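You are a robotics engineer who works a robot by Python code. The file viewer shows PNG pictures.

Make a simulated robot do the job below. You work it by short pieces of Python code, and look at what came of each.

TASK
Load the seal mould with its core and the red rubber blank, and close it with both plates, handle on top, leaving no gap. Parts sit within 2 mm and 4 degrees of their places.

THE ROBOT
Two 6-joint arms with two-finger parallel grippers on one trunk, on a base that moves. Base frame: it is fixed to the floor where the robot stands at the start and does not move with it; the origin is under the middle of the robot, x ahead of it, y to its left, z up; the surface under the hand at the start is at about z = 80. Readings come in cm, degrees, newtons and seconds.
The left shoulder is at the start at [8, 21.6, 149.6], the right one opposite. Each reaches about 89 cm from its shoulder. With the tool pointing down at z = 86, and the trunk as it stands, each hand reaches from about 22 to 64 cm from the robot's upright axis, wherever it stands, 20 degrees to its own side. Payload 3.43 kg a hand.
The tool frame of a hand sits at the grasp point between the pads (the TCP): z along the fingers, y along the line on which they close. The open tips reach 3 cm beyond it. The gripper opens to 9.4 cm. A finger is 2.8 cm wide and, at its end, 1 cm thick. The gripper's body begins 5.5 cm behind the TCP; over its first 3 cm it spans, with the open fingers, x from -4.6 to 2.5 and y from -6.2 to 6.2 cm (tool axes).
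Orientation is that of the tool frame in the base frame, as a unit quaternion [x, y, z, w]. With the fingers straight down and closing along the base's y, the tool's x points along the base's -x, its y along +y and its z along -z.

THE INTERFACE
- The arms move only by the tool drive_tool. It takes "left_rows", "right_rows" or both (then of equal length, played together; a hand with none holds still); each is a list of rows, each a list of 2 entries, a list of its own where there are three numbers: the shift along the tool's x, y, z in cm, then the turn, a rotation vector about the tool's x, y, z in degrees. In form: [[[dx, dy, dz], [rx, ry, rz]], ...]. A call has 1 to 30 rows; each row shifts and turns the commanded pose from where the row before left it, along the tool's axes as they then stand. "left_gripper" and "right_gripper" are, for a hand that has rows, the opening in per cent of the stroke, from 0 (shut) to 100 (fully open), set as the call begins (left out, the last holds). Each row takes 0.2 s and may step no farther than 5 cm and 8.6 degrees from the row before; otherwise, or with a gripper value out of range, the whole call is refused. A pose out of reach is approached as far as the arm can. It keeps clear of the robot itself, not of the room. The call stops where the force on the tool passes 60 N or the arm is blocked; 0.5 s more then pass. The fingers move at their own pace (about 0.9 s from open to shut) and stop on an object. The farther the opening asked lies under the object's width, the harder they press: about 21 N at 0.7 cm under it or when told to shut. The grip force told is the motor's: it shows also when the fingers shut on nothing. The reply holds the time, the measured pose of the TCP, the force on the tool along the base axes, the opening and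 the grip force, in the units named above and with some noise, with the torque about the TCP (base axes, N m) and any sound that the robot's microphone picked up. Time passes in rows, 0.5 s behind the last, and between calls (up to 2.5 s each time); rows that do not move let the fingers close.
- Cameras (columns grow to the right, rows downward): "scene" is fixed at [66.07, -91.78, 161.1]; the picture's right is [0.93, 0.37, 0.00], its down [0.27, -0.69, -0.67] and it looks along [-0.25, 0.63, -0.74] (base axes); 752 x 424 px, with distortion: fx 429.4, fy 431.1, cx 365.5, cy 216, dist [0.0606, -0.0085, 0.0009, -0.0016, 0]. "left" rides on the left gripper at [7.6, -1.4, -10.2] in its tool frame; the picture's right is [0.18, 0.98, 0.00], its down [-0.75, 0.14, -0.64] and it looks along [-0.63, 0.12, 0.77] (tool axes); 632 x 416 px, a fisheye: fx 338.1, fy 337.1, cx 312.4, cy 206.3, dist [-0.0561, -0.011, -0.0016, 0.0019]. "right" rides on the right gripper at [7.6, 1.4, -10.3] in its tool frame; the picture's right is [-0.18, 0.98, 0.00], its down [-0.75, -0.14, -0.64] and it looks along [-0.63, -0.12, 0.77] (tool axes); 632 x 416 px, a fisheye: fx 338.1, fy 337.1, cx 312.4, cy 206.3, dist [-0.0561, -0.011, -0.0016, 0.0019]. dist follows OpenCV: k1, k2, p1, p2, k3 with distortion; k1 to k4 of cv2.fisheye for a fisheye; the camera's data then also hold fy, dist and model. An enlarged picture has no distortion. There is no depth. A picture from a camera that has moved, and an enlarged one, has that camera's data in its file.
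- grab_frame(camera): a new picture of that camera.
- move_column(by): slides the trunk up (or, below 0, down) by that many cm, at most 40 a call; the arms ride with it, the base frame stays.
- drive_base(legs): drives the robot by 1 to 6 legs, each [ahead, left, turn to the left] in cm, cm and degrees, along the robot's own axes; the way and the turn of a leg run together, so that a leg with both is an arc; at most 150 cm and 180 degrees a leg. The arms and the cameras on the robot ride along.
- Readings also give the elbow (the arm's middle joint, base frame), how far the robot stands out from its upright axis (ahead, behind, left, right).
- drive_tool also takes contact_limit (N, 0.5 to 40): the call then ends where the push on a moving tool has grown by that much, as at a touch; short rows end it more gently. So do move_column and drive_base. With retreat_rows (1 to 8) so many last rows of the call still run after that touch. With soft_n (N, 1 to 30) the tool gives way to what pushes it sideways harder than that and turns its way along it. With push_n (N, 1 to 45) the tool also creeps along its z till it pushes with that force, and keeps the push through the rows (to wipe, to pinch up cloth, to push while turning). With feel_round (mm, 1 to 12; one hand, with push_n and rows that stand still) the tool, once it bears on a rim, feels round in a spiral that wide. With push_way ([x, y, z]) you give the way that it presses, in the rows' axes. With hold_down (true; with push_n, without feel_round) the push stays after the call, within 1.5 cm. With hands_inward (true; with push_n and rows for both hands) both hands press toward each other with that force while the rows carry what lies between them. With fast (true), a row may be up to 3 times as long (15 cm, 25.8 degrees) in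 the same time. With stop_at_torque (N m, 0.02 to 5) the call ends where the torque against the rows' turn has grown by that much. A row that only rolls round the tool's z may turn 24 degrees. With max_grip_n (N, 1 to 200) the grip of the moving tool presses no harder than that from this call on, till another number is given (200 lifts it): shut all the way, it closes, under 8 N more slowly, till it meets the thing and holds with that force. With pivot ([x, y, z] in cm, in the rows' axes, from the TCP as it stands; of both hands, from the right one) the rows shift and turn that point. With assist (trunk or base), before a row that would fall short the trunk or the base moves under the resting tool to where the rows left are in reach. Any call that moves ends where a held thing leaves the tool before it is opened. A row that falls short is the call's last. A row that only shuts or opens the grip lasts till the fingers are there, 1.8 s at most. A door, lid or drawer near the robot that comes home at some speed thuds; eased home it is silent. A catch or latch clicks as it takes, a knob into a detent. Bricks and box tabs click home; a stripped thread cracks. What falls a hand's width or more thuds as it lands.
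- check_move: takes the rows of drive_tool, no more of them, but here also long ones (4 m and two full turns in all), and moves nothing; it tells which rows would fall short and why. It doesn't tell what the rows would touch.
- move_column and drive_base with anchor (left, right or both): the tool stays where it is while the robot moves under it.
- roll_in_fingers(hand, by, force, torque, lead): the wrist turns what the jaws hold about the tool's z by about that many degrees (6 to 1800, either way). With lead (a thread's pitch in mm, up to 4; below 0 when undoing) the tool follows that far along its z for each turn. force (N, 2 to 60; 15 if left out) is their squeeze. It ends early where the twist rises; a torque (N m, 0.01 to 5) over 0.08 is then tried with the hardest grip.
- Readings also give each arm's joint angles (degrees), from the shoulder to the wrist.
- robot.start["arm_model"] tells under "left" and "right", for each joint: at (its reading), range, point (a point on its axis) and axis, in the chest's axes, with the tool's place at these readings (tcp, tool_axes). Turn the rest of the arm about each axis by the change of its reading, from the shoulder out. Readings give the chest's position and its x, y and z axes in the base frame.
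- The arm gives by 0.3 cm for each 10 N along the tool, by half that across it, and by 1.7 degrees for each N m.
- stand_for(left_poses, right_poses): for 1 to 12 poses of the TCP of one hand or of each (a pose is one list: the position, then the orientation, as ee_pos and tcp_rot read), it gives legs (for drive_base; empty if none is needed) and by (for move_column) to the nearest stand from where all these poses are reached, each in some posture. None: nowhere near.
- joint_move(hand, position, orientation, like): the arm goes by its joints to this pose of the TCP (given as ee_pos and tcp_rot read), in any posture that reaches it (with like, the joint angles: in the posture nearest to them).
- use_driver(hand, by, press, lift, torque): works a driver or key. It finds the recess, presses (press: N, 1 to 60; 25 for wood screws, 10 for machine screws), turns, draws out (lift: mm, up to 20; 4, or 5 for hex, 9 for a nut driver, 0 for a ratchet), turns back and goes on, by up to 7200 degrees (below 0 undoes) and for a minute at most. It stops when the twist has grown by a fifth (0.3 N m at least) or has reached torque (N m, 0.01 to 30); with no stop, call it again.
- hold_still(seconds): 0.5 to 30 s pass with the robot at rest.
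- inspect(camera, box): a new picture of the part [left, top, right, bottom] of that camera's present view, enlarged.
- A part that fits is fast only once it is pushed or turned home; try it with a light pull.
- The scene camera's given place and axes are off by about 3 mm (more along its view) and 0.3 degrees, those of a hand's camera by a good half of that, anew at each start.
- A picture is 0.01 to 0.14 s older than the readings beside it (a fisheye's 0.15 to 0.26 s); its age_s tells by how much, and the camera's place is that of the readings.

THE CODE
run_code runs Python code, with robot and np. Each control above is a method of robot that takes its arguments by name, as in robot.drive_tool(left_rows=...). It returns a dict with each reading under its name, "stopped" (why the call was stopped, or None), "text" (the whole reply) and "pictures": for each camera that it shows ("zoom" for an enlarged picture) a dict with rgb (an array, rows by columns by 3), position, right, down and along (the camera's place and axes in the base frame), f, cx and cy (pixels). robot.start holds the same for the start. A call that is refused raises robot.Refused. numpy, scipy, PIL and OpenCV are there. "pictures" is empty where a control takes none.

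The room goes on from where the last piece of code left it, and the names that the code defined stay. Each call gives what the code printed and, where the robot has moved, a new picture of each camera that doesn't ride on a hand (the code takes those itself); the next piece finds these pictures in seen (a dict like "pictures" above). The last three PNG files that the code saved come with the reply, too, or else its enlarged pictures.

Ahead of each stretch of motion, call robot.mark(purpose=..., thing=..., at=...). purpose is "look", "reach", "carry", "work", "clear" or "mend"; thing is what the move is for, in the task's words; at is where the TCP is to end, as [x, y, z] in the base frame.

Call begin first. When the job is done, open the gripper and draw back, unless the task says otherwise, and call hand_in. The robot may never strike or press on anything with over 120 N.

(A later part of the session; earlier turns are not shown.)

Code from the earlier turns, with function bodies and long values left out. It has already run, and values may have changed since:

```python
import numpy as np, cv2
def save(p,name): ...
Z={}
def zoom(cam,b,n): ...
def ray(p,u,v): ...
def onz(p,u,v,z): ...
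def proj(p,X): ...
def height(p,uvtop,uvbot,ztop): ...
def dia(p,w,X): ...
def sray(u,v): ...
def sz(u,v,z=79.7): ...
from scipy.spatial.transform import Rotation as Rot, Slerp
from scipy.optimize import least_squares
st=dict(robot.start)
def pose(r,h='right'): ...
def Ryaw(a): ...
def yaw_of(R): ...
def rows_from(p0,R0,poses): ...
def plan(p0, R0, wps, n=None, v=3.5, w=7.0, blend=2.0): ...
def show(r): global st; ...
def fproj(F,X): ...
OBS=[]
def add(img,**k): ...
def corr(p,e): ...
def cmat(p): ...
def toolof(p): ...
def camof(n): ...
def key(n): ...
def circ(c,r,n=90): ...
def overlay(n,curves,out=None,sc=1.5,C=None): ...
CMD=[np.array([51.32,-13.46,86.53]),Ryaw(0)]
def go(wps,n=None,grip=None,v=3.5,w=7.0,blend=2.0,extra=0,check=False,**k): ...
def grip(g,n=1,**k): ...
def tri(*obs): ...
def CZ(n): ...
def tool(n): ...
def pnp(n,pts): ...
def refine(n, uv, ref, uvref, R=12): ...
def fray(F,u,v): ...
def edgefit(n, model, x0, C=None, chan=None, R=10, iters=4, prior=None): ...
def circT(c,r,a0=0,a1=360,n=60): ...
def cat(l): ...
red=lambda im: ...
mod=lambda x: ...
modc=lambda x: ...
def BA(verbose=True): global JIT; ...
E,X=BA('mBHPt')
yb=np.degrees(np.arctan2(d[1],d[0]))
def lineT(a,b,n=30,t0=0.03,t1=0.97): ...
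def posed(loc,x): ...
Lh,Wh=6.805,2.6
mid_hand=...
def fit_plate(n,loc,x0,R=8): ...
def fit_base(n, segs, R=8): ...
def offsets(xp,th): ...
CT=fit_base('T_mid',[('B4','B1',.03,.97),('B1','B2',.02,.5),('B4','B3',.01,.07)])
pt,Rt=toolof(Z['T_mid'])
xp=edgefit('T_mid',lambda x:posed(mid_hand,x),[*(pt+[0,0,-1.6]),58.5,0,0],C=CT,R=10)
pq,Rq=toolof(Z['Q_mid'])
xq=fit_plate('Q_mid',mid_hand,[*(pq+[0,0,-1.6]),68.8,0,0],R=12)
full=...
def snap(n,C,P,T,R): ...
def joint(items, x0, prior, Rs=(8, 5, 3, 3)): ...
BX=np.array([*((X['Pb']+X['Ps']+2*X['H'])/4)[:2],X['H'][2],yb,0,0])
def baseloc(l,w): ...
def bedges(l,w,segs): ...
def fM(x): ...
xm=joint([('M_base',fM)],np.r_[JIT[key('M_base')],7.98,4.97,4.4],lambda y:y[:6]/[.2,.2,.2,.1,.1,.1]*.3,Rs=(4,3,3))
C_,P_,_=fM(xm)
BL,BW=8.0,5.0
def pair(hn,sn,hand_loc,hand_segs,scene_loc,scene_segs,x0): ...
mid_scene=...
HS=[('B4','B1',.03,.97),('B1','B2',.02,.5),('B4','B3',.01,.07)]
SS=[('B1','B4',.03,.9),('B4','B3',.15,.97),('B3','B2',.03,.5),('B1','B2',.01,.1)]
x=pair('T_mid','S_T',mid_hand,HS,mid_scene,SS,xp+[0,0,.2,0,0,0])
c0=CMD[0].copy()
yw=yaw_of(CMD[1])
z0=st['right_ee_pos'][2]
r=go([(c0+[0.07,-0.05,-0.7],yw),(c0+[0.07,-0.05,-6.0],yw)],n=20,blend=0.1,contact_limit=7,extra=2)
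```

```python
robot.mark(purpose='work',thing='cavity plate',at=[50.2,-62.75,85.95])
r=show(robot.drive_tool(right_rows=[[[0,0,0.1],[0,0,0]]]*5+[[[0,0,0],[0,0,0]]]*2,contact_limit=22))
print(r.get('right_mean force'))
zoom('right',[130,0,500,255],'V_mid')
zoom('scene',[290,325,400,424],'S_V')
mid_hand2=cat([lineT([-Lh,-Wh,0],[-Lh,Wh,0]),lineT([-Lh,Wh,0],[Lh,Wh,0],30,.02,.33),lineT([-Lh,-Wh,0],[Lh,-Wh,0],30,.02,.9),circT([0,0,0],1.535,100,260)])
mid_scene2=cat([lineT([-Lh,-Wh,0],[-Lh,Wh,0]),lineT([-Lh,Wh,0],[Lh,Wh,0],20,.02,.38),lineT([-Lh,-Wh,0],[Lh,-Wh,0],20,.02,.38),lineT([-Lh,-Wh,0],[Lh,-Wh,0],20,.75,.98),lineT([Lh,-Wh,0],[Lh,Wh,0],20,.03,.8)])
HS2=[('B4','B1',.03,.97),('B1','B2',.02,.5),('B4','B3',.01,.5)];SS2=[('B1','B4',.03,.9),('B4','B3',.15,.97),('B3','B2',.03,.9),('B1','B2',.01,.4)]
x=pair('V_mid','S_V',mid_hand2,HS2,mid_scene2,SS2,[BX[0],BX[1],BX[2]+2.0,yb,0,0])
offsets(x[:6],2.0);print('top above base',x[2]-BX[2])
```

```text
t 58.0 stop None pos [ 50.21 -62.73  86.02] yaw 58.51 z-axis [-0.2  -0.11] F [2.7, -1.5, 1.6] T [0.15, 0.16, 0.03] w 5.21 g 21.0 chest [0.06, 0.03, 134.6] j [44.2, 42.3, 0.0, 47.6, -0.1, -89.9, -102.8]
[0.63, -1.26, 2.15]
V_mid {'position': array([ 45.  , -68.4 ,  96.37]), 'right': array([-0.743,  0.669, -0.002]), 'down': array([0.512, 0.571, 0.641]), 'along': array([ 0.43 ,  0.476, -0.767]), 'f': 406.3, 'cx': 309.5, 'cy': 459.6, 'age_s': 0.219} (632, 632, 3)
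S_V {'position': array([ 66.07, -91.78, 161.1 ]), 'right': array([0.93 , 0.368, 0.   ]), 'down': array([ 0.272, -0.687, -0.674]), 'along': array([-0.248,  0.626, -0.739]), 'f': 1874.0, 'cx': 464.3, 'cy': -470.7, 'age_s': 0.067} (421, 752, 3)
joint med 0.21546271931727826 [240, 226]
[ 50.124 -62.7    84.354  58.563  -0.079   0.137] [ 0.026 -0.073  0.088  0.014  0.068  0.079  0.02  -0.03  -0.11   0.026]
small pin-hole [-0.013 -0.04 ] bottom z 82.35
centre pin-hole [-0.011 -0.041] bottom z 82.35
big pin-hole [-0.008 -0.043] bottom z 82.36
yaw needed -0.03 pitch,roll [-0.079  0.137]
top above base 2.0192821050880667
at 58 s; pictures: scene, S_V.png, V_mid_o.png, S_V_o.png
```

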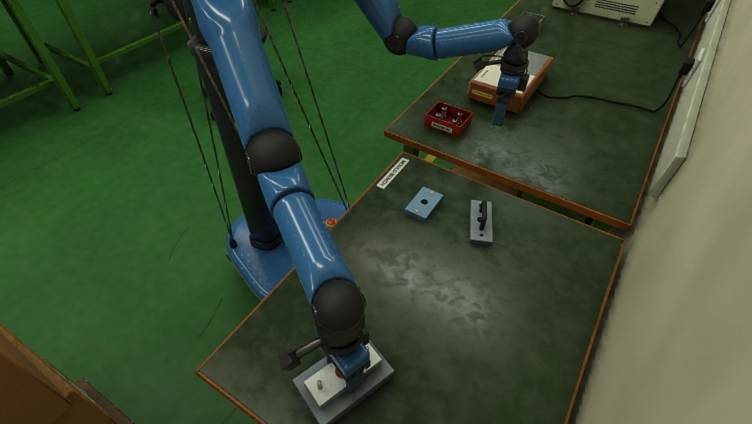

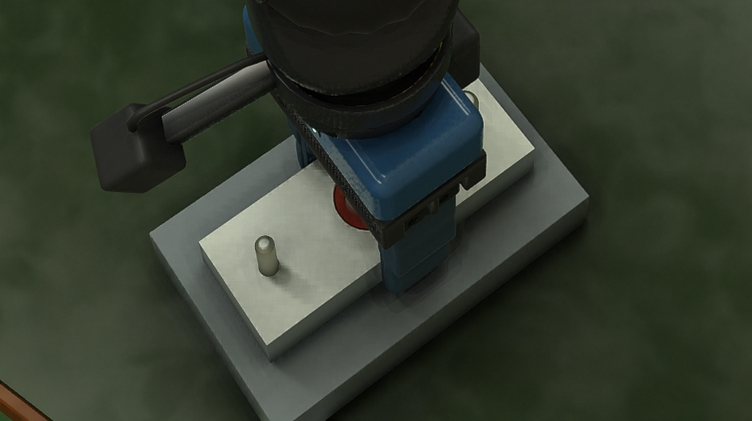

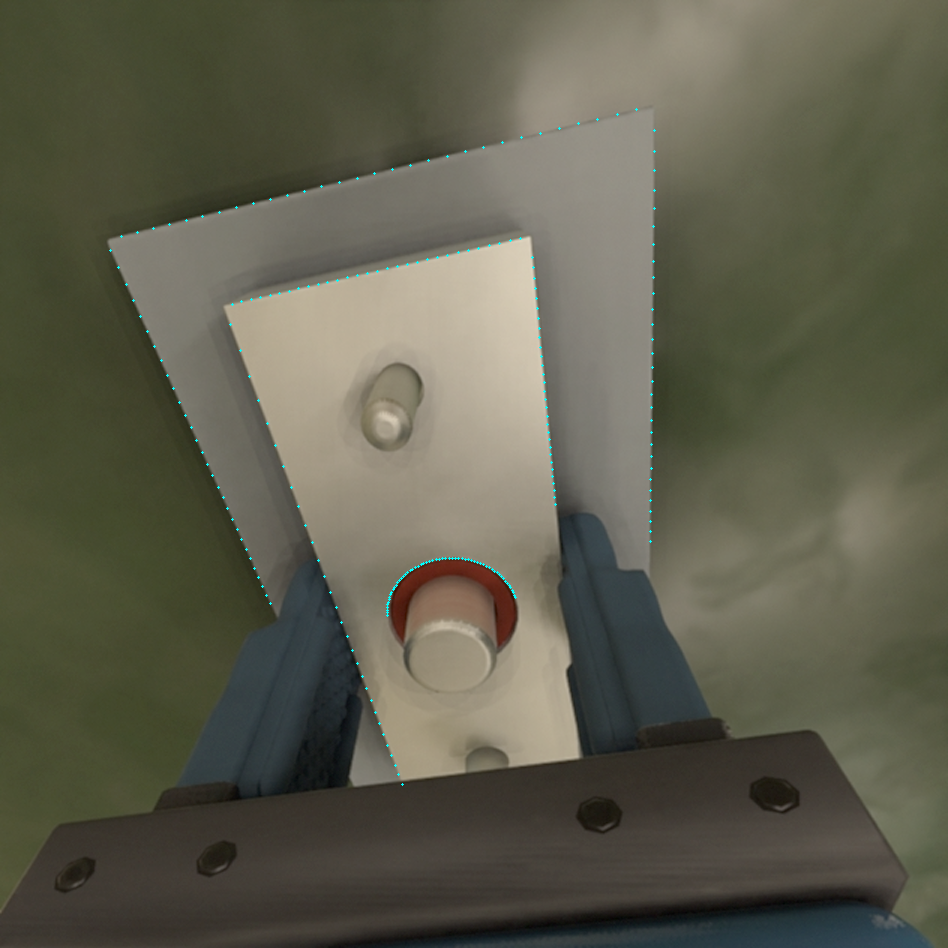

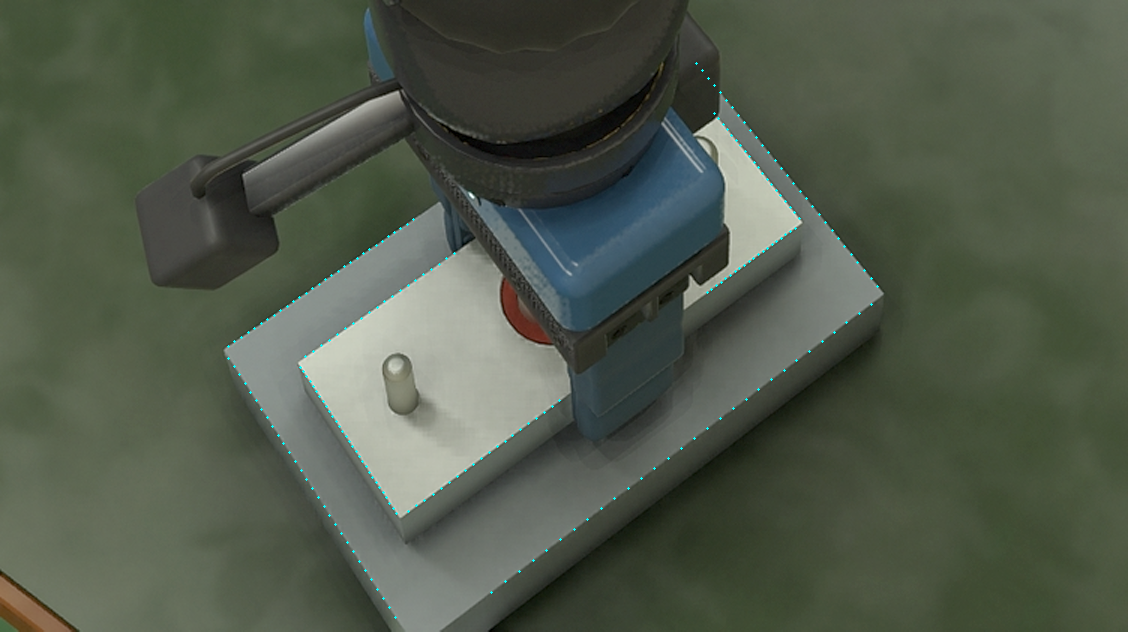

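```python
tc=np.mean([X[k] for k in ['t1','t2','t3','t4']],0)
d=(X['t3']+X['t4']-X['t1']-X['t2'])/2;yt=np.degrees(np.arctan2(d[1],d[0]));u=d/np.linalg.norm(d);nrm=np.array([-u[1],u[0],0])
print(tc,yt,np.linalg.norm(d),np.linalg.norm(X['t2']-X['t1']))
for n,uv in [('Ltop',(320,373)),('Ltop',(320,419)),('A_top',(400,437)),('A_top',(407,466))]:
    o,dd=ray(CZ(n),*uv);p=o+dd*((tc-o)@nrm)/(dd@nrm);print(n,p,(p-tc)@u,p[2]-tc[2])
print('bar dia',dia(Z['Ltop'],46,tc+[0,0,3.5]))
zoom('scene',[450,190,515,250],'top3')
for k in ['t1','t2','t3','t4']:
    uv=[o[2] for o in OBS if o[0]=='top2' and o[1]==k][0];print(k,uv,refine('top3',uv,'top2',uv))
```

```text
[ 66.127 -13.731  81.153] 101.63225199498176 13.597161966482464 5.162929376581112
Ltop [ 66.147 -13.827  83.543] -0.09881958609798987 2.3900685041018335
Ltop [ 66.082 -13.511  86.406] 0.2233216934974732 5.252847188101057
A_top [ 66.13  -13.745  84.495] -0.014623815280167922 3.3420249050305983
A_top [ 66.099 -13.597  85.982] 0.1362944668039973 4.8290905797639425
bar dia 1.2090340056252704
top3 {'position': array([ 66.07, -91.78, 161.1 ]), 'right': array([0.93 , 0.368, 0.   ]), 'down': array([ 0.272, -0.687, -0.674]), 'along': array([-0.248,  0.626, -0.739]), 'f': 3028.9, 'cx': -446.0, 'cy': 182.3, 'age_s': 0.067} (421, 752, 3)
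t1 [292. 344.] (array([292. , 343.8]), np.float32(0.998605))
t2 [446. 364.] (array([446., 364.]), np.float32(0.9986715))
t3 [438.  84.] (array([438.,  84.]), np.float32(0.99856))
t4 [297.  67.] (array([296.8,  67. ]), np.float32(0.9972069))
at 58 s; pictures: top3.png
```

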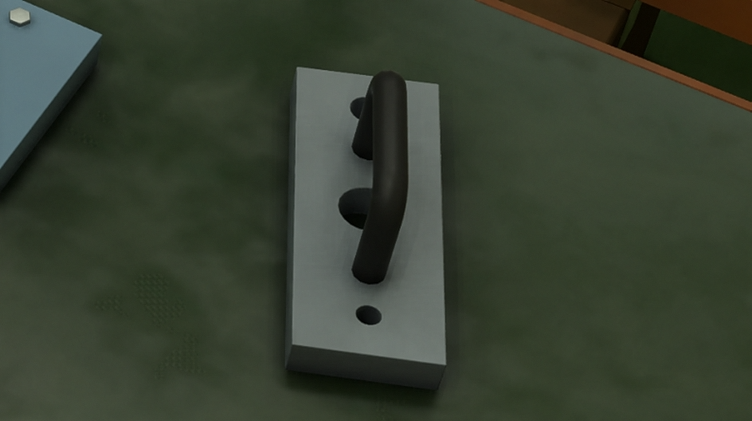

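```python
robot.mark(purpose='clear',thing='cavity plate',at=[50.2,-62.7,91])
r=grip(76)
CMD[0]=np.array([50.21,-62.7,r['right_ee_pos'][2]-0.15]);CMD[1]=Ryaw(58.5)
wp=[([50.21,-62.7,91.6],58.5),([59,-40,91.6],80),([66.13,-13.7,90.0],yt)]
rows=plan(CMD[0],CMD[1],wp,v=3.5,blend=2.0)
print([np.round(r[0],2).tolist() for r in rows[:6]])
print(len(rows),robot.check_move(right_rows=rows)['text'])
```

```text
t 60.7 stop None pos [ 50.14 -62.68  86.06] yaw 58.51 z-axis [-0.2  -0.11] F [-0.3, -0.8, 0.3] T [-0.01, 0.02, 0.0] w 7.18 g 0.1 chest [0.07, 0.02, 134.59] j [44.2, 42.2, 0.0, 47.9, -0.1, -90.0, -102.8]
[[0.0, -0.0, -0.32], [0.0, 0.0, -0.95], [0.0, 0.0, -1.58], [-0.28, 0.05, -1.92], [-1.89, 0.34, -0.92], [-3.36, 0.5, 0.0]]
22 every row is in reach
at 61 s; pictures: scene
```

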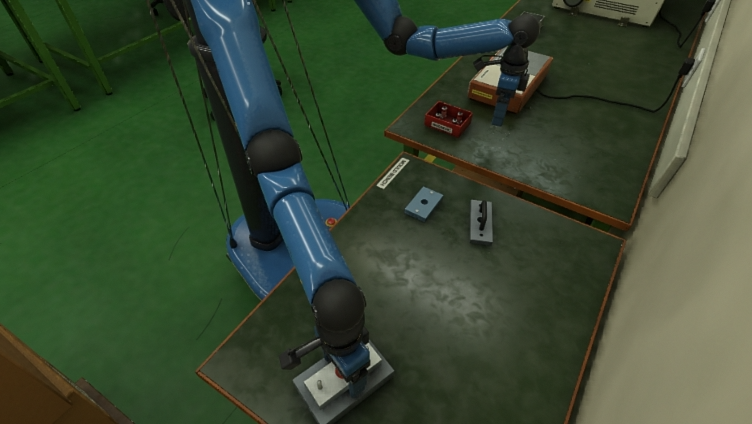

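```python
robot.mark(purpose='reach',thing='top plate handle',at=[66.13,-13.73,86.7])
go(wp,v=3.5,blend=2.0,extra=3)
zoom('right',[190,0,450,255],'W_top')
zoom('scene',[290,325,400,424],'S_W')
pw,Rw=toolof(Z['W_top']);print(pw)
top_hand=cat([lineT([-Lh,-Wh,0],[-Lh,Wh,0]),lineT([-Lh,Wh,0],[Lh,Wh,0],40,.02,.98),lineT([-Lh,-Wh,0],[Lh,-Wh,0],40,.02,.98),circT([-5,0,0],.44,n=30)])
xw=edgefit('W_top',lambda x:posed(top_hand,x),[*tc,yt,0,0],R=12,prior=lambda y:np.array([y[4],y[5]])/.3)
print('in tool',Rw.inv().apply(xw[:3]-pw),'yaw diff',xw[3]-yaw_of(Rw))
bar=cat([lineT([-2,0,4],[2,0,4])])
overlay('W_top',[posed(top_hand,xw)[0],posed(bar,xw)[0],posed(circT([0,0,0],1.05),xw)[0]])
```

```text
t 65.8 stop None pos [ 65.95 -13.64  89.47] yaw 101.70 z-axis [0.07 0.09] F [0.2, -0.5, -0.8] T [0.02, 0.0, 0.0] w 7.18 g 0.1 chest [0.09, 0.05, 134.59] j [-7.8, 40.9, 0.0, 56.5, 0.1, -97.3, -93.8]
W_top {'position': array([ 66.04, -21.32,  99.76]), 'right': array([-1.   , -0.019, -0.001]), 'down': array([-0.015,  0.766,  0.642]), 'along': array([-0.011,  0.642, -0.766]), 'f': 638.4, 'cx': 294.2, 'cy': 520.0, 'age_s': 0.195} (632, 632, 3)
S_W {'position': array([ 66.07, -91.78, 161.1 ]), 'right': array([0.93 , 0.368, 0.   ]), 'down': array([ 0.272, -0.687, -0.674]), 'along': array([-0.248,  0.626, -0.739]), 'f': 1874.0, 'cx': 464.3, 'cy': -470.7, 'age_s': 0.11} (421, 752, 3)
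[ 65.892 -13.619  89.506]
edgefit W_top [ 66.134 -13.756  81.104 101.509   0.675   0.004] n 140 med 0.2402881166330739
in tool [ 0.192 -0.221  8.402] yaw diff -0.19327244714963854
at 66 s; pictures: scene, W_top.png, S_W.png, W_top_o.png
```

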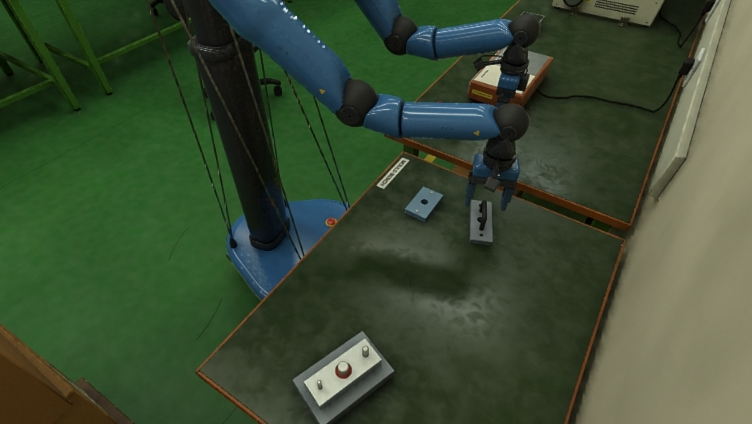

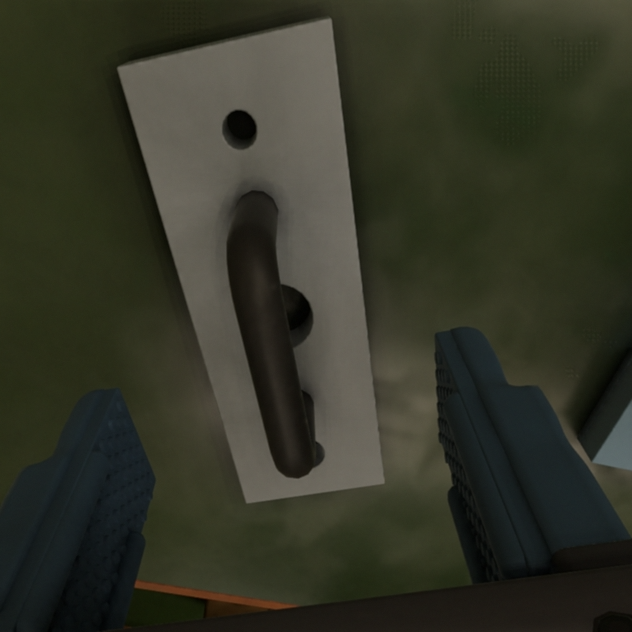

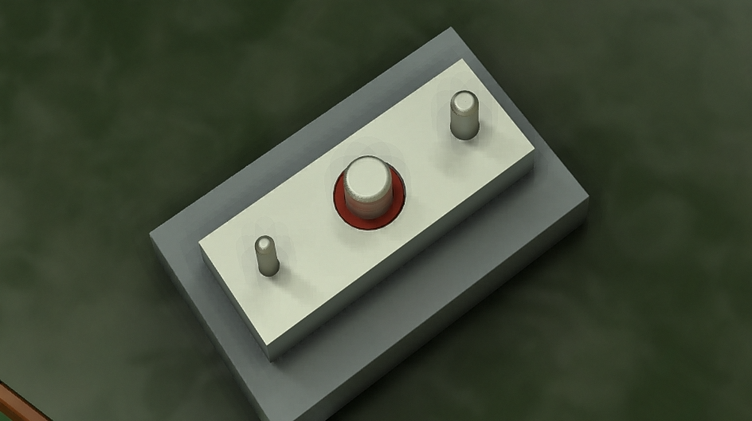

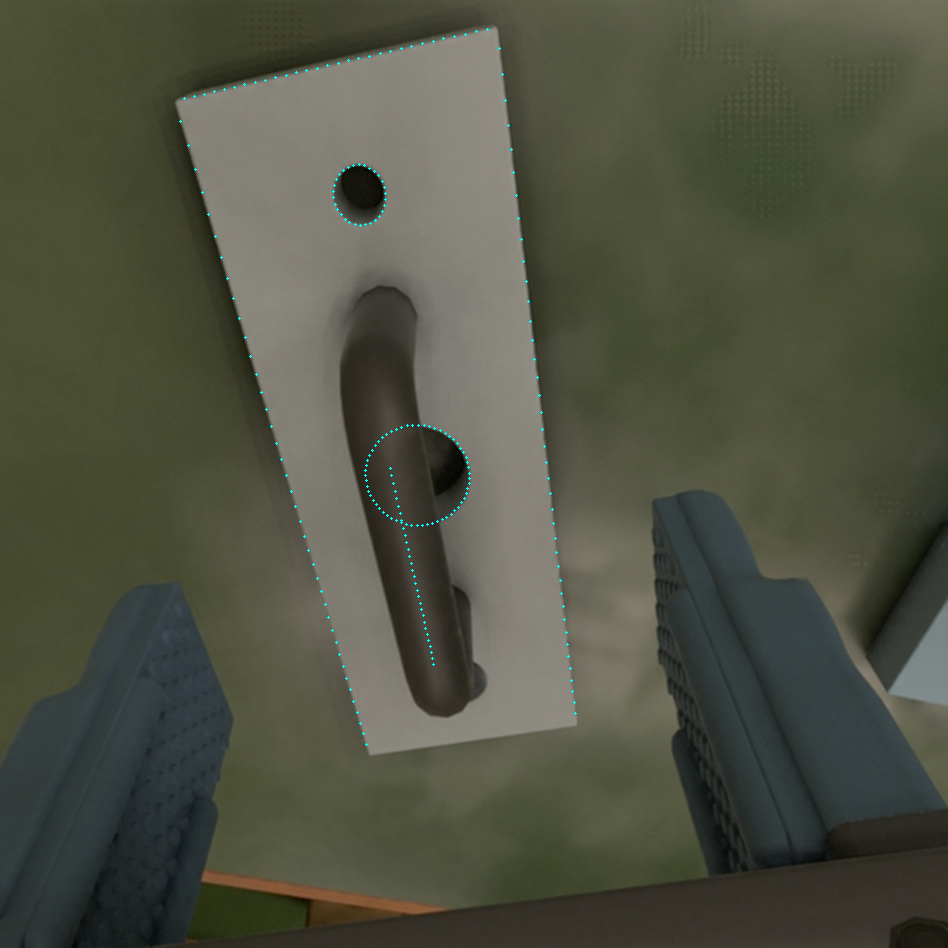

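```python
CMD[0]=(np.array(st['right_ee_pos'])+pw)/2
yaw2=yaw_of(CMD[1])-0.15
go([(CMD[0]+Rw.apply([0.17,-0.22,2.9]),yaw2)],n=5,grip=40)
r=grip(0)
zoom('right',[170,0,470,255],'X_top')
px,Rx=toolof(Z['X_top']);print(px)
```

```text
t 67.2 stop None pos [ 66.29 -13.78  86.74] yaw 101.70 z-axis [-0.09  0.07] F [0.9, -0.4, -0.1] T [-0.03, 0.03, 0.0] w 3.79 g 0.0 chest [0.07, 0.04, 134.59] j [-7.6, 41.7, 0.0, 50.0, 0.1, -91.6, -94.1]
t 68.1 stop None pos [ 66.18 -13.78  86.62] yaw 101.61 z-axis [-0.02  0.16] F [1.5, -0.7, 0.5] T [0.0, 0.0, -0.01] w 1.16 g 20.9 chest [0.04, 0.04, 134.6] j [-7.6, 41.8, 0.0, 49.9, 0.1, -91.7, -94.1]
X_top {'position': array([ 66.46, -21.53,  97.08]), 'right': array([-1.   , -0.017,  0.001]), 'down': array([-0.013,  0.766,  0.643]), 'along': array([-0.012,  0.643, -0.766]), 'f': 536.4, 'cx': 295.8, 'cy': 493.4, 'age_s': 0.224} (632, 632, 3)
[ 66.306 -13.819  86.834]
at 68 s; pictures: scene, X_top.png
```

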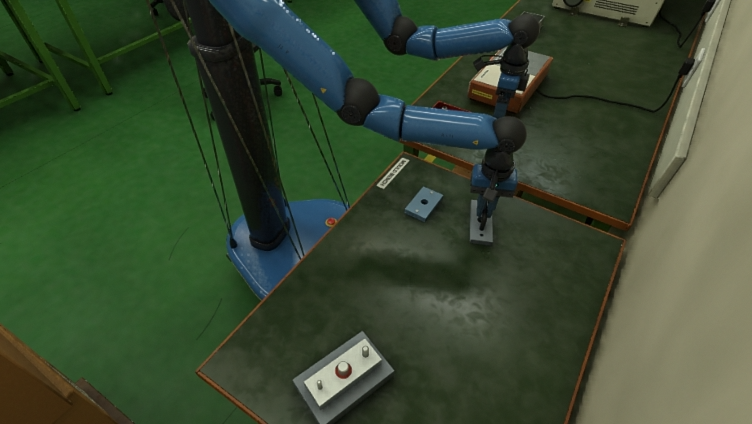

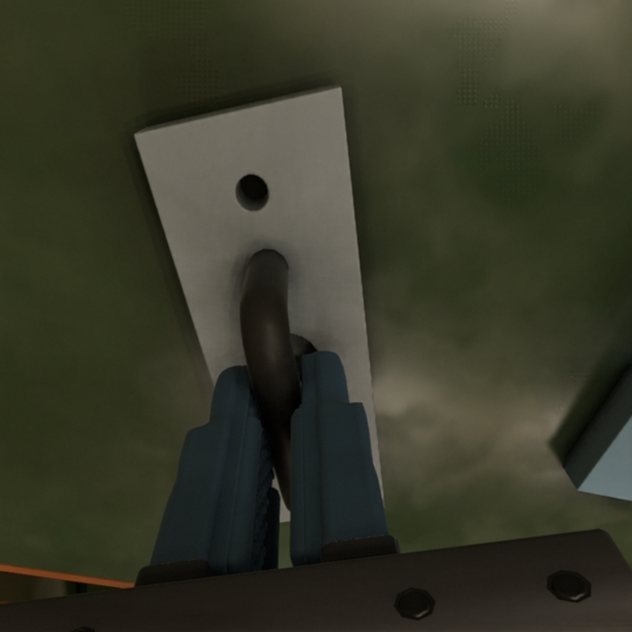

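```python
xx=edgefit('X_top',lambda x:posed(cat([lineT([-Lh,-Wh,0],[-Lh,Wh,0]),lineT([-Lh,Wh,0],[Lh,Wh,0],40,.02,.8),lineT([-Lh,-Wh,0],[Lh,-Wh,0],40,.02,.5),circT([-5,0,0],.44,n=30)]),x),[*(px+[0,0,-5.55]),101.5,0,0],R=12,prior=lambda y:np.array([y[4],y[5]])/.1)
ot=Rx.inv().apply(xx[:3]-px);print('in tool',ot,xx[3]-yaw_of(Rx))
robot.mark(purpose='carry',thing='top plate',at=[50.15,-62.7,91.3])
c0=CMD[0].copy()
tgt=np.array([50.15,-62.68,95.0])-Ryaw(58.55).apply(ot*[1,1,0])
yend=yaw2+(58.53-xx[3])
wp=[(c0+[0,0,4.0],yaw2),([60.5,-41,95.2],78),(tgt,yend)]
rows=plan(CMD[0],CMD[1],wp,v=3.2,blend=3)
ck=robot.check_move(right_rows=rows)['text'];print(len(rows),ck,tgt,yend)
if ck.startswith('every') and len(rows)<=27:
    r=go(wp,v=3.2,blend=3,extra=3);print(r.get('right_mean force'))
    zoom('right',[170,0,470,255],'Y_top')
    zoom('scene',[290,325,400,424],'S_Y')
```

```text
edgefit X_top [ 66.306 -13.749  81.227 101.485   0.022  -0.002] n 140 med 0.2528985313677686
in tool [-0.056 -0.029  5.607] -0.13652103492714218
24 every row is in reach [ 50.096 -62.713  95.   ] 58.52720139773261
t 74.4 stop None pos [ 50.28 -62.71  95.1 ] yaw 58.41 z-axis [-0.21  0.14] F [-0.2, 0.6, -7.5] T [0.02, 0.02, 0.0] w 1.16 g 21.0 chest [-0.01, -0.13, 134.65] j [44.3, 42.9, 0.0, 62.7, 0.0, -105.9, -102.8]
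[0.07, -0.25, -7.29]
Y_top {'position': array([ 45.02, -68.59, 105.17]), 'right': array([-0.743,  0.67 ,  0.006]), 'down': array([0.516, 0.567, 0.642]), 'along': array([ 0.427,  0.48 , -0.766]), 'f': 536.4, 'cx': 295.8, 'cy': 493.4, 'age_s': 0.196} (632, 632, 3)
S_Y {'position': array([ 66.07, -91.78, 161.1 ]), 'right': array([0.93 , 0.368, 0.   ]), 'down': array([ 0.272, -0.687, -0.674]), 'along': array([-0.248,  0.626, -0.739]), 'f': 1874.0, 'cx': 464.3, 'cy': -470.7, 'age_s': 0.111} (421, 752, 3)
at 74 s; pictures: scene, Y_top.png, S_Y.png
```

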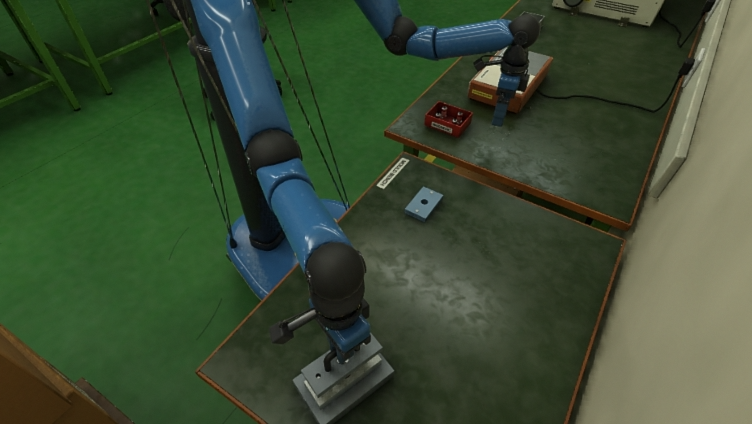

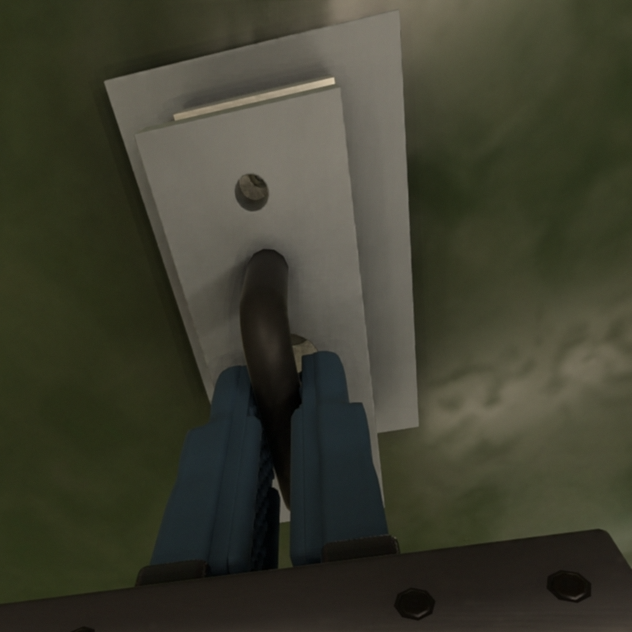

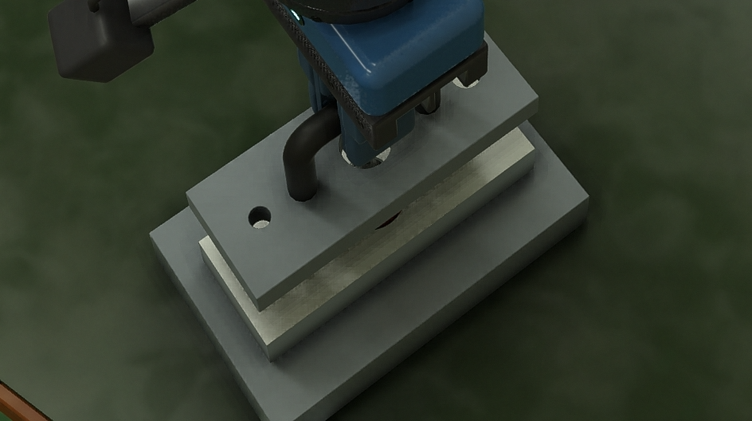

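```python
py,Ry=toolof(Z['Y_top'])
top_hand2=cat([lineT([-Lh,-Wh,0],[-Lh,Wh,0],30,.02,.98),lineT([-Lh,Wh,0],[Lh,Wh,0],40,.02,.85),lineT([-Lh,-Wh,0],[Lh,-Wh,0],30,.02,.5),circT([-5,0,0],.44,n=30)])
top_scene=cat([lineT([-Lh,-Wh,0],[-Lh,Wh,0]),lineT([-Lh,Wh,0],[Lh,Wh,0],20,.02,.42),lineT([-Lh,-Wh,0],[Lh,-Wh,0],40,.02,.98),lineT([Lh,-Wh,0],[Lh,Wh,0],20,.03,.7),circT([-5,0,0],.44,n=30)])
HS3=[('B4','B1',.03,.97),('B1','B2',.02,.98),('B4','B3',.01,.5),('B2','B3',.02,.2)]
x=pair('Y_top','S_Y',top_hand2,HS3,top_scene,SS,[*(py+Ry.apply(ot)),58.4,0,0])
sh=offsets(x[:6],1.4);print(sh)
```

```text
joint med 0.22255493780703 [249, 257]
[ 50.163 -62.744  89.336  58.485  -0.031   0.024] [ 0.201  0.022 -0.038 -0.07  -0.59  -0.366  0.022 -0.036 -0.14   0.032]
small pin-hole [-0.05   0.005] bottom z 87.93
centre pin-hole [-0.053  0.007] bottom z 87.94
big pin-hole [-0.056  0.009] bottom z 87.94
yaw needed 0.04 pitch,roll [-0.031  0.024]
[-0.053  0.007]
at 74 s; pictures: Y_top_o.png, S_Y_o.png
```

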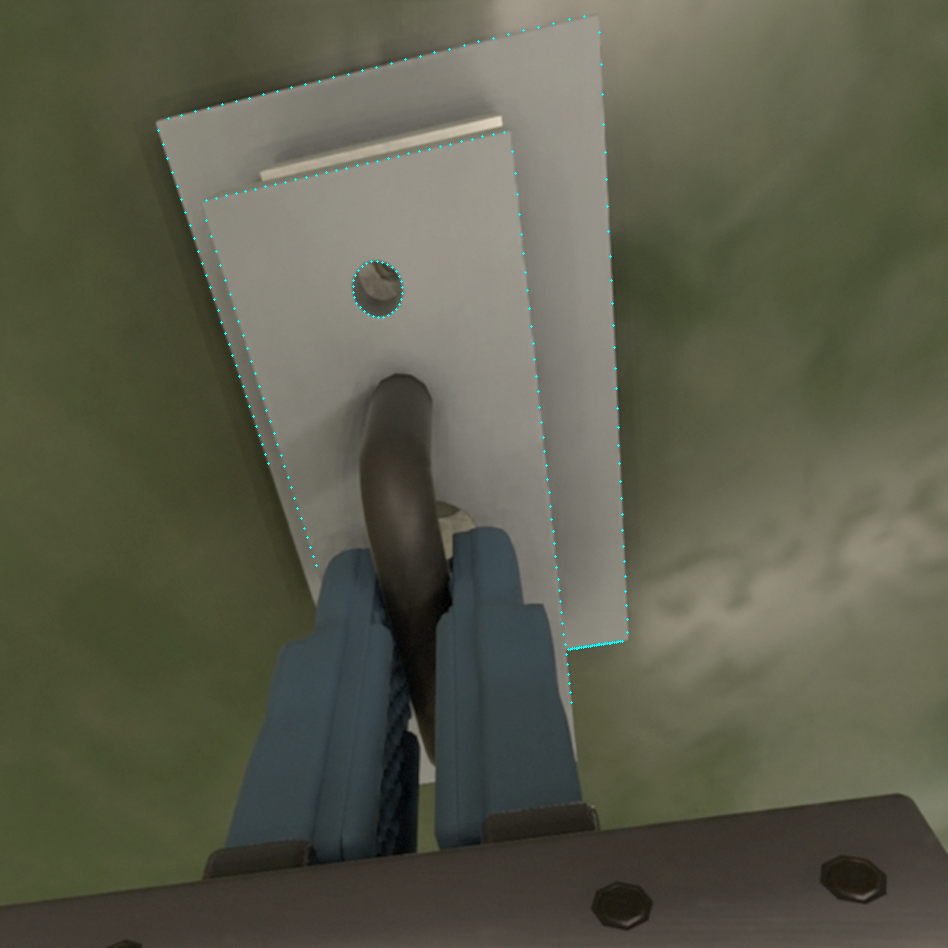

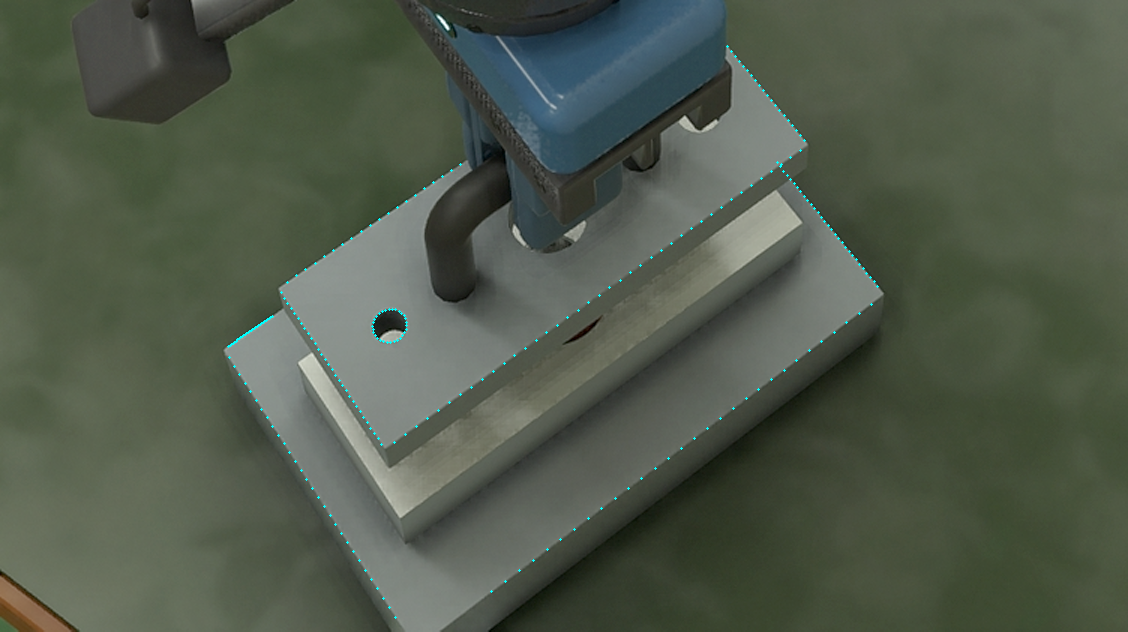

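```python
c0=CMD[0].copy();yw=yaw_of(CMD[1]);z0=st['right_ee_pos'][2]
r=go([(c0+[-0.04,0.01,-0.6],yw),(c0+[-0.04,0.01,-3.8],yw)],n=14,blend=0.1,contact_limit=6,extra=2)
print(r.get('right_mean force'),'sank',z0-r['right_ee_pos'][2])
zoom('right',[170,0,470,255],'Z_top')
zoom('scene',[290,325,400,424],'S_Z')
```

```text
t 77.7 stop None pos [ 50.2  -62.82  91.42] yaw 58.41 z-axis [-0.16  0.04] F [-0.8, -0.6, -6.3] T [-0.05, 0.0, -0.01] w 1.16 g 21.0 chest [-0.03, -0.14, 134.65] j [44.3, 42.1, 0.0, 57.9, -0.1, -100.1, -102.8]
[-0.82, -0.69, -7.14] sank 3.6799999999999926
Z_top {'position': array([ 45.06, -68.42, 101.64]), 'right': array([-0.743,  0.669,  0.004]), 'down': array([0.516, 0.569, 0.64 ]), 'along': array([ 0.426,  0.478, -0.768]), 'f': 536.4, 'cx': 295.8, 'cy': 493.4, 'age_s': 0.207} (632, 632, 3)
S_Z {'position': array([ 66.07, -91.78, 161.1 ]), 'right': array([0.93 , 0.368, 0.   ]), 'down': array([ 0.272, -0.687, -0.674]), 'along': array([-0.248,  0.626, -0.739]), 'f': 1874.0, 'cx': 464.3, 'cy': -470.7, 'age_s': 0.055} (421, 752, 3)
at 78 s; pictures: scene, Z_top.png, S_Z.png
```

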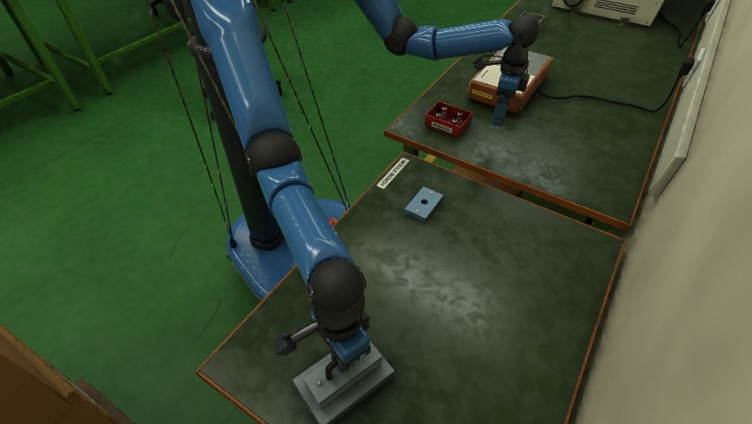

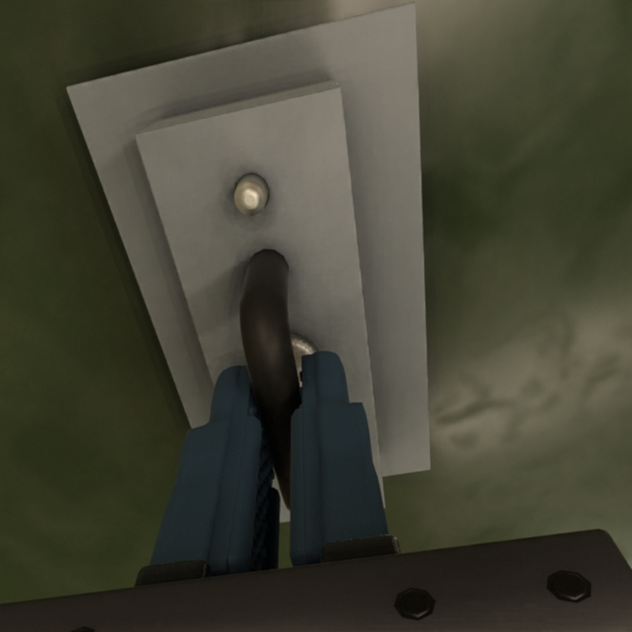

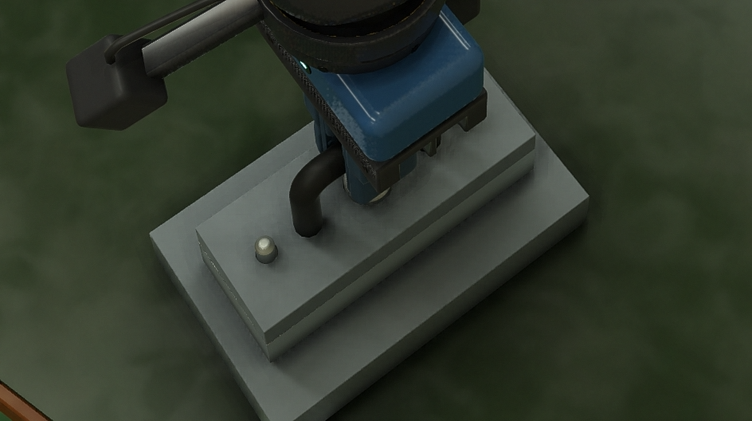

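```python
robot.mark(purpose='work',thing='top plate',at=[50.2,-62.8,91.3])
r=show(robot.drive_tool(right_rows=[[[0,0,0.12],[0,0,0]]]*7+[[[0,0,0],[0,0,0]]]*2,contact_limit=24))
print(r.get('right_mean force'))
zoom('right',[170,0,470,255],'Z2_top')
zoom('scene',[290,325,400,424],'S_Z2')
HS4=[('B4','B1',.03,.97),('B1','B2',.02,.98),('B4','B3',.01,.6),('B2','B3',.02,.2)]
x=pair('Z2_top','S_Z2',top_hand2,HS4,top_scene,SS2,[BX[0],BX[1],BX[2]+3.4,yb,0,0])
offsets(x[:6],1.4);print('top above base',x[2]-BX[2])
```

```text
t 79.7 stop None pos [ 50.18 -62.8   91.4 ] yaw 58.57 z-axis [0.1  0.06] F [-2.6, 0.9, 7.8] T [0.04, 0.03, 0.01] w 1.16 g 20.8 chest [-0.06, 0.09, 134.6] j [44.3, 42.4, 0.0, 56.8, 0.0, -99.3, -102.9]
[-2.31, 0.99, 7.91]
Z2_top {'position': array([ 45.  , -68.52, 101.68]), 'right': array([-0.742,  0.67 , -0.001]), 'down': array([0.514, 0.57 , 0.642]), 'along': array([ 0.43 ,  0.476, -0.767]), 'f': 536.4, 'cx': 295.8, 'cy': 493.4, 'age_s': 0.204} (632, 632, 3)
S_Z2 {'position': array([ 66.07, -91.78, 161.1 ]), 'right': array([0.93 , 0.368, 0.   ]), 'down': array([ 0.272, -0.687, -0.674]), 'along': array([-0.248,  0.626, -0.739]), 'f': 1874.0, 'cx': 464.3, 'cy': -470.7, 'age_s': 0.051} (421, 752, 3)
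joint med 0.2484579195826373 [240, 252]
[ 50.153 -62.69   85.775  58.375  -1.154  -0.224] [ 0.078 -0.056  0.074 -0.04   0.023  0.077  0.001 -0.011 -0.059  0.002]
small pin-hole [-0.051 -0.076] bottom z 84.27
centre pin-hole [-0.062 -0.068] bottom z 84.37
big pin-hole [-0.073 -0.06 ] bottom z 84.48
yaw needed 0.15 pitch,roll [-1.154 -0.224]
top above base 3.440085084294253
at 80 s; pictures: scene, S_Z2.png, Z2_top_o.png, S_Z2_o.png
```

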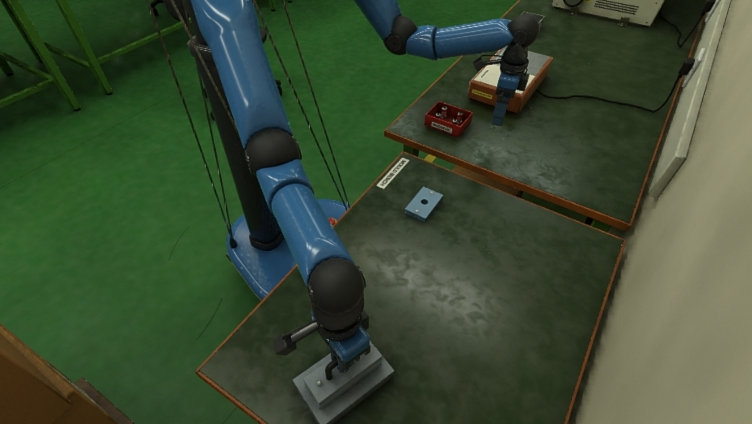

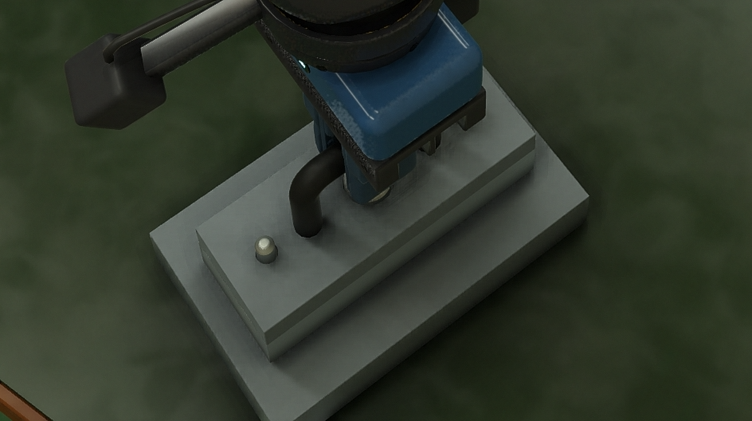

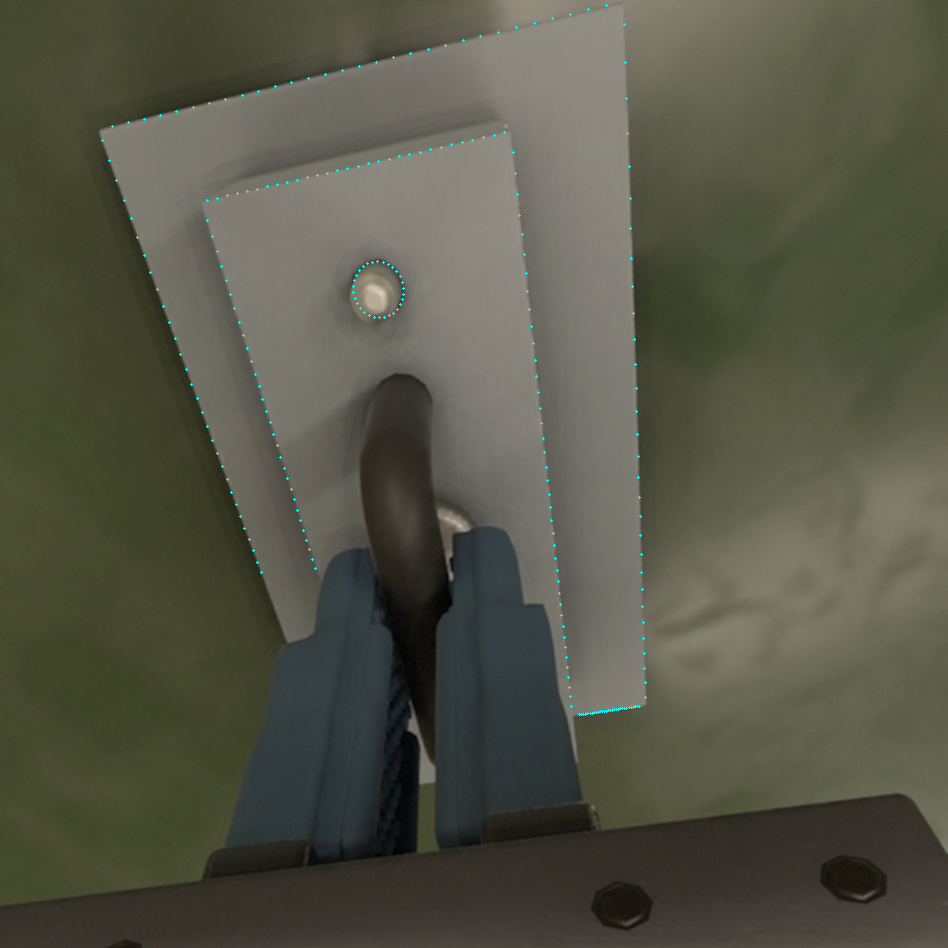

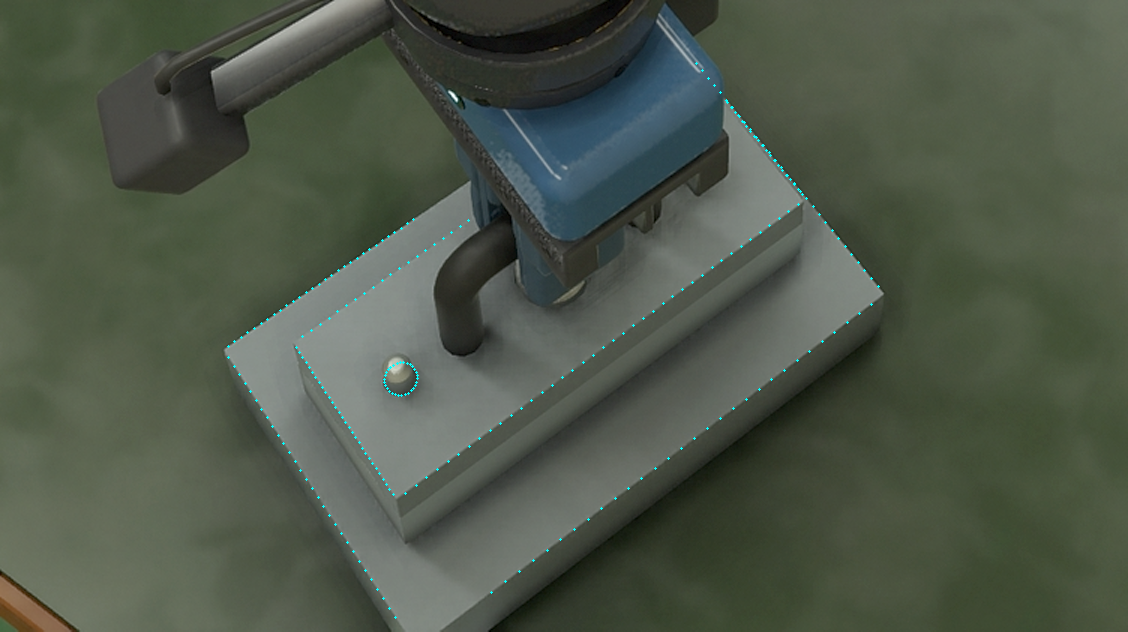

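```python
robot.mark(purpose='clear',thing='top plate handle',at=[40,-49,89])
r=grip(55)
CMD[0]=np.array(r['right_ee_pos'])-[0,0,0.4];CMD[1]=Ryaw(58.5)
c0=CMD[0].copy()
wp=[([c0[0],c0[1],97.2],58.5),([46,-57,94.6],34),([40,-49,88.8],0)]
rows=plan(CMD[0],CMD[1],wp,v=3.0,blend=1.5)
ck=robot.check_move(right_rows=rows)['text'];print(len(rows),ck)
if ck.startswith('every'):
    go(wp,v=3.0,blend=1.5,extra=2)
    F=robot.grab_frame(camera='right')['pictures']['right'];save(F,'F.png')
    print(fproj(F,[X[k] for k in ['B1','B2','B3','B4']]+[X['H']+[0,0,8]]))
    zoom('scene',[305,335,385,410],'S_end')
```

```text
t 82.7 stop None pos [ 50.17 -62.89  91.35] yaw 58.67 z-axis [-0.11  0.2 ] F [0.2, -0.5, -0.1] T [0.01, 0.03, 0.01] w 5.17 g 0.1 chest [0.02, -0.03, 134.56] j [44.3, 42.5, 0.0, 56.9, 0.0, -99.6, -102.9]
14 every row is in reach
t 86.3 stop None pos [ 39.99 -48.94  88.3 ] yaw 0.11 z-axis [ 0.23 -0.11] F [-0.2, -0.1, -1.0] T [0.0, 0.0, 0.02] w 5.17 g 0.1 chest [0.01, -0.02, 134.56] j [40.4, 12.3, 0.0, 100.3, 0.0, -112.4, -40.5]
[[ 82.398 196.14 ]
 [277.93  255.848]
 [248.4   318.746]
 [ 95.777 271.284]
 [143.421 350.926]]
S_end {'position': array([ 66.07, -91.78, 161.1 ]), 'right': array([0.93 , 0.368, 0.   ]), 'down': array([ 0.272, -0.687, -0.674]), 'along': array([-0.248,  0.626, -0.739]), 'f': 2471.2, 'cx': 492.8, 'cy': -677.6, 'age_s': 0.056} (421, 752, 3)
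at 86 s; pictures: scene, F.png, S_end.png
```

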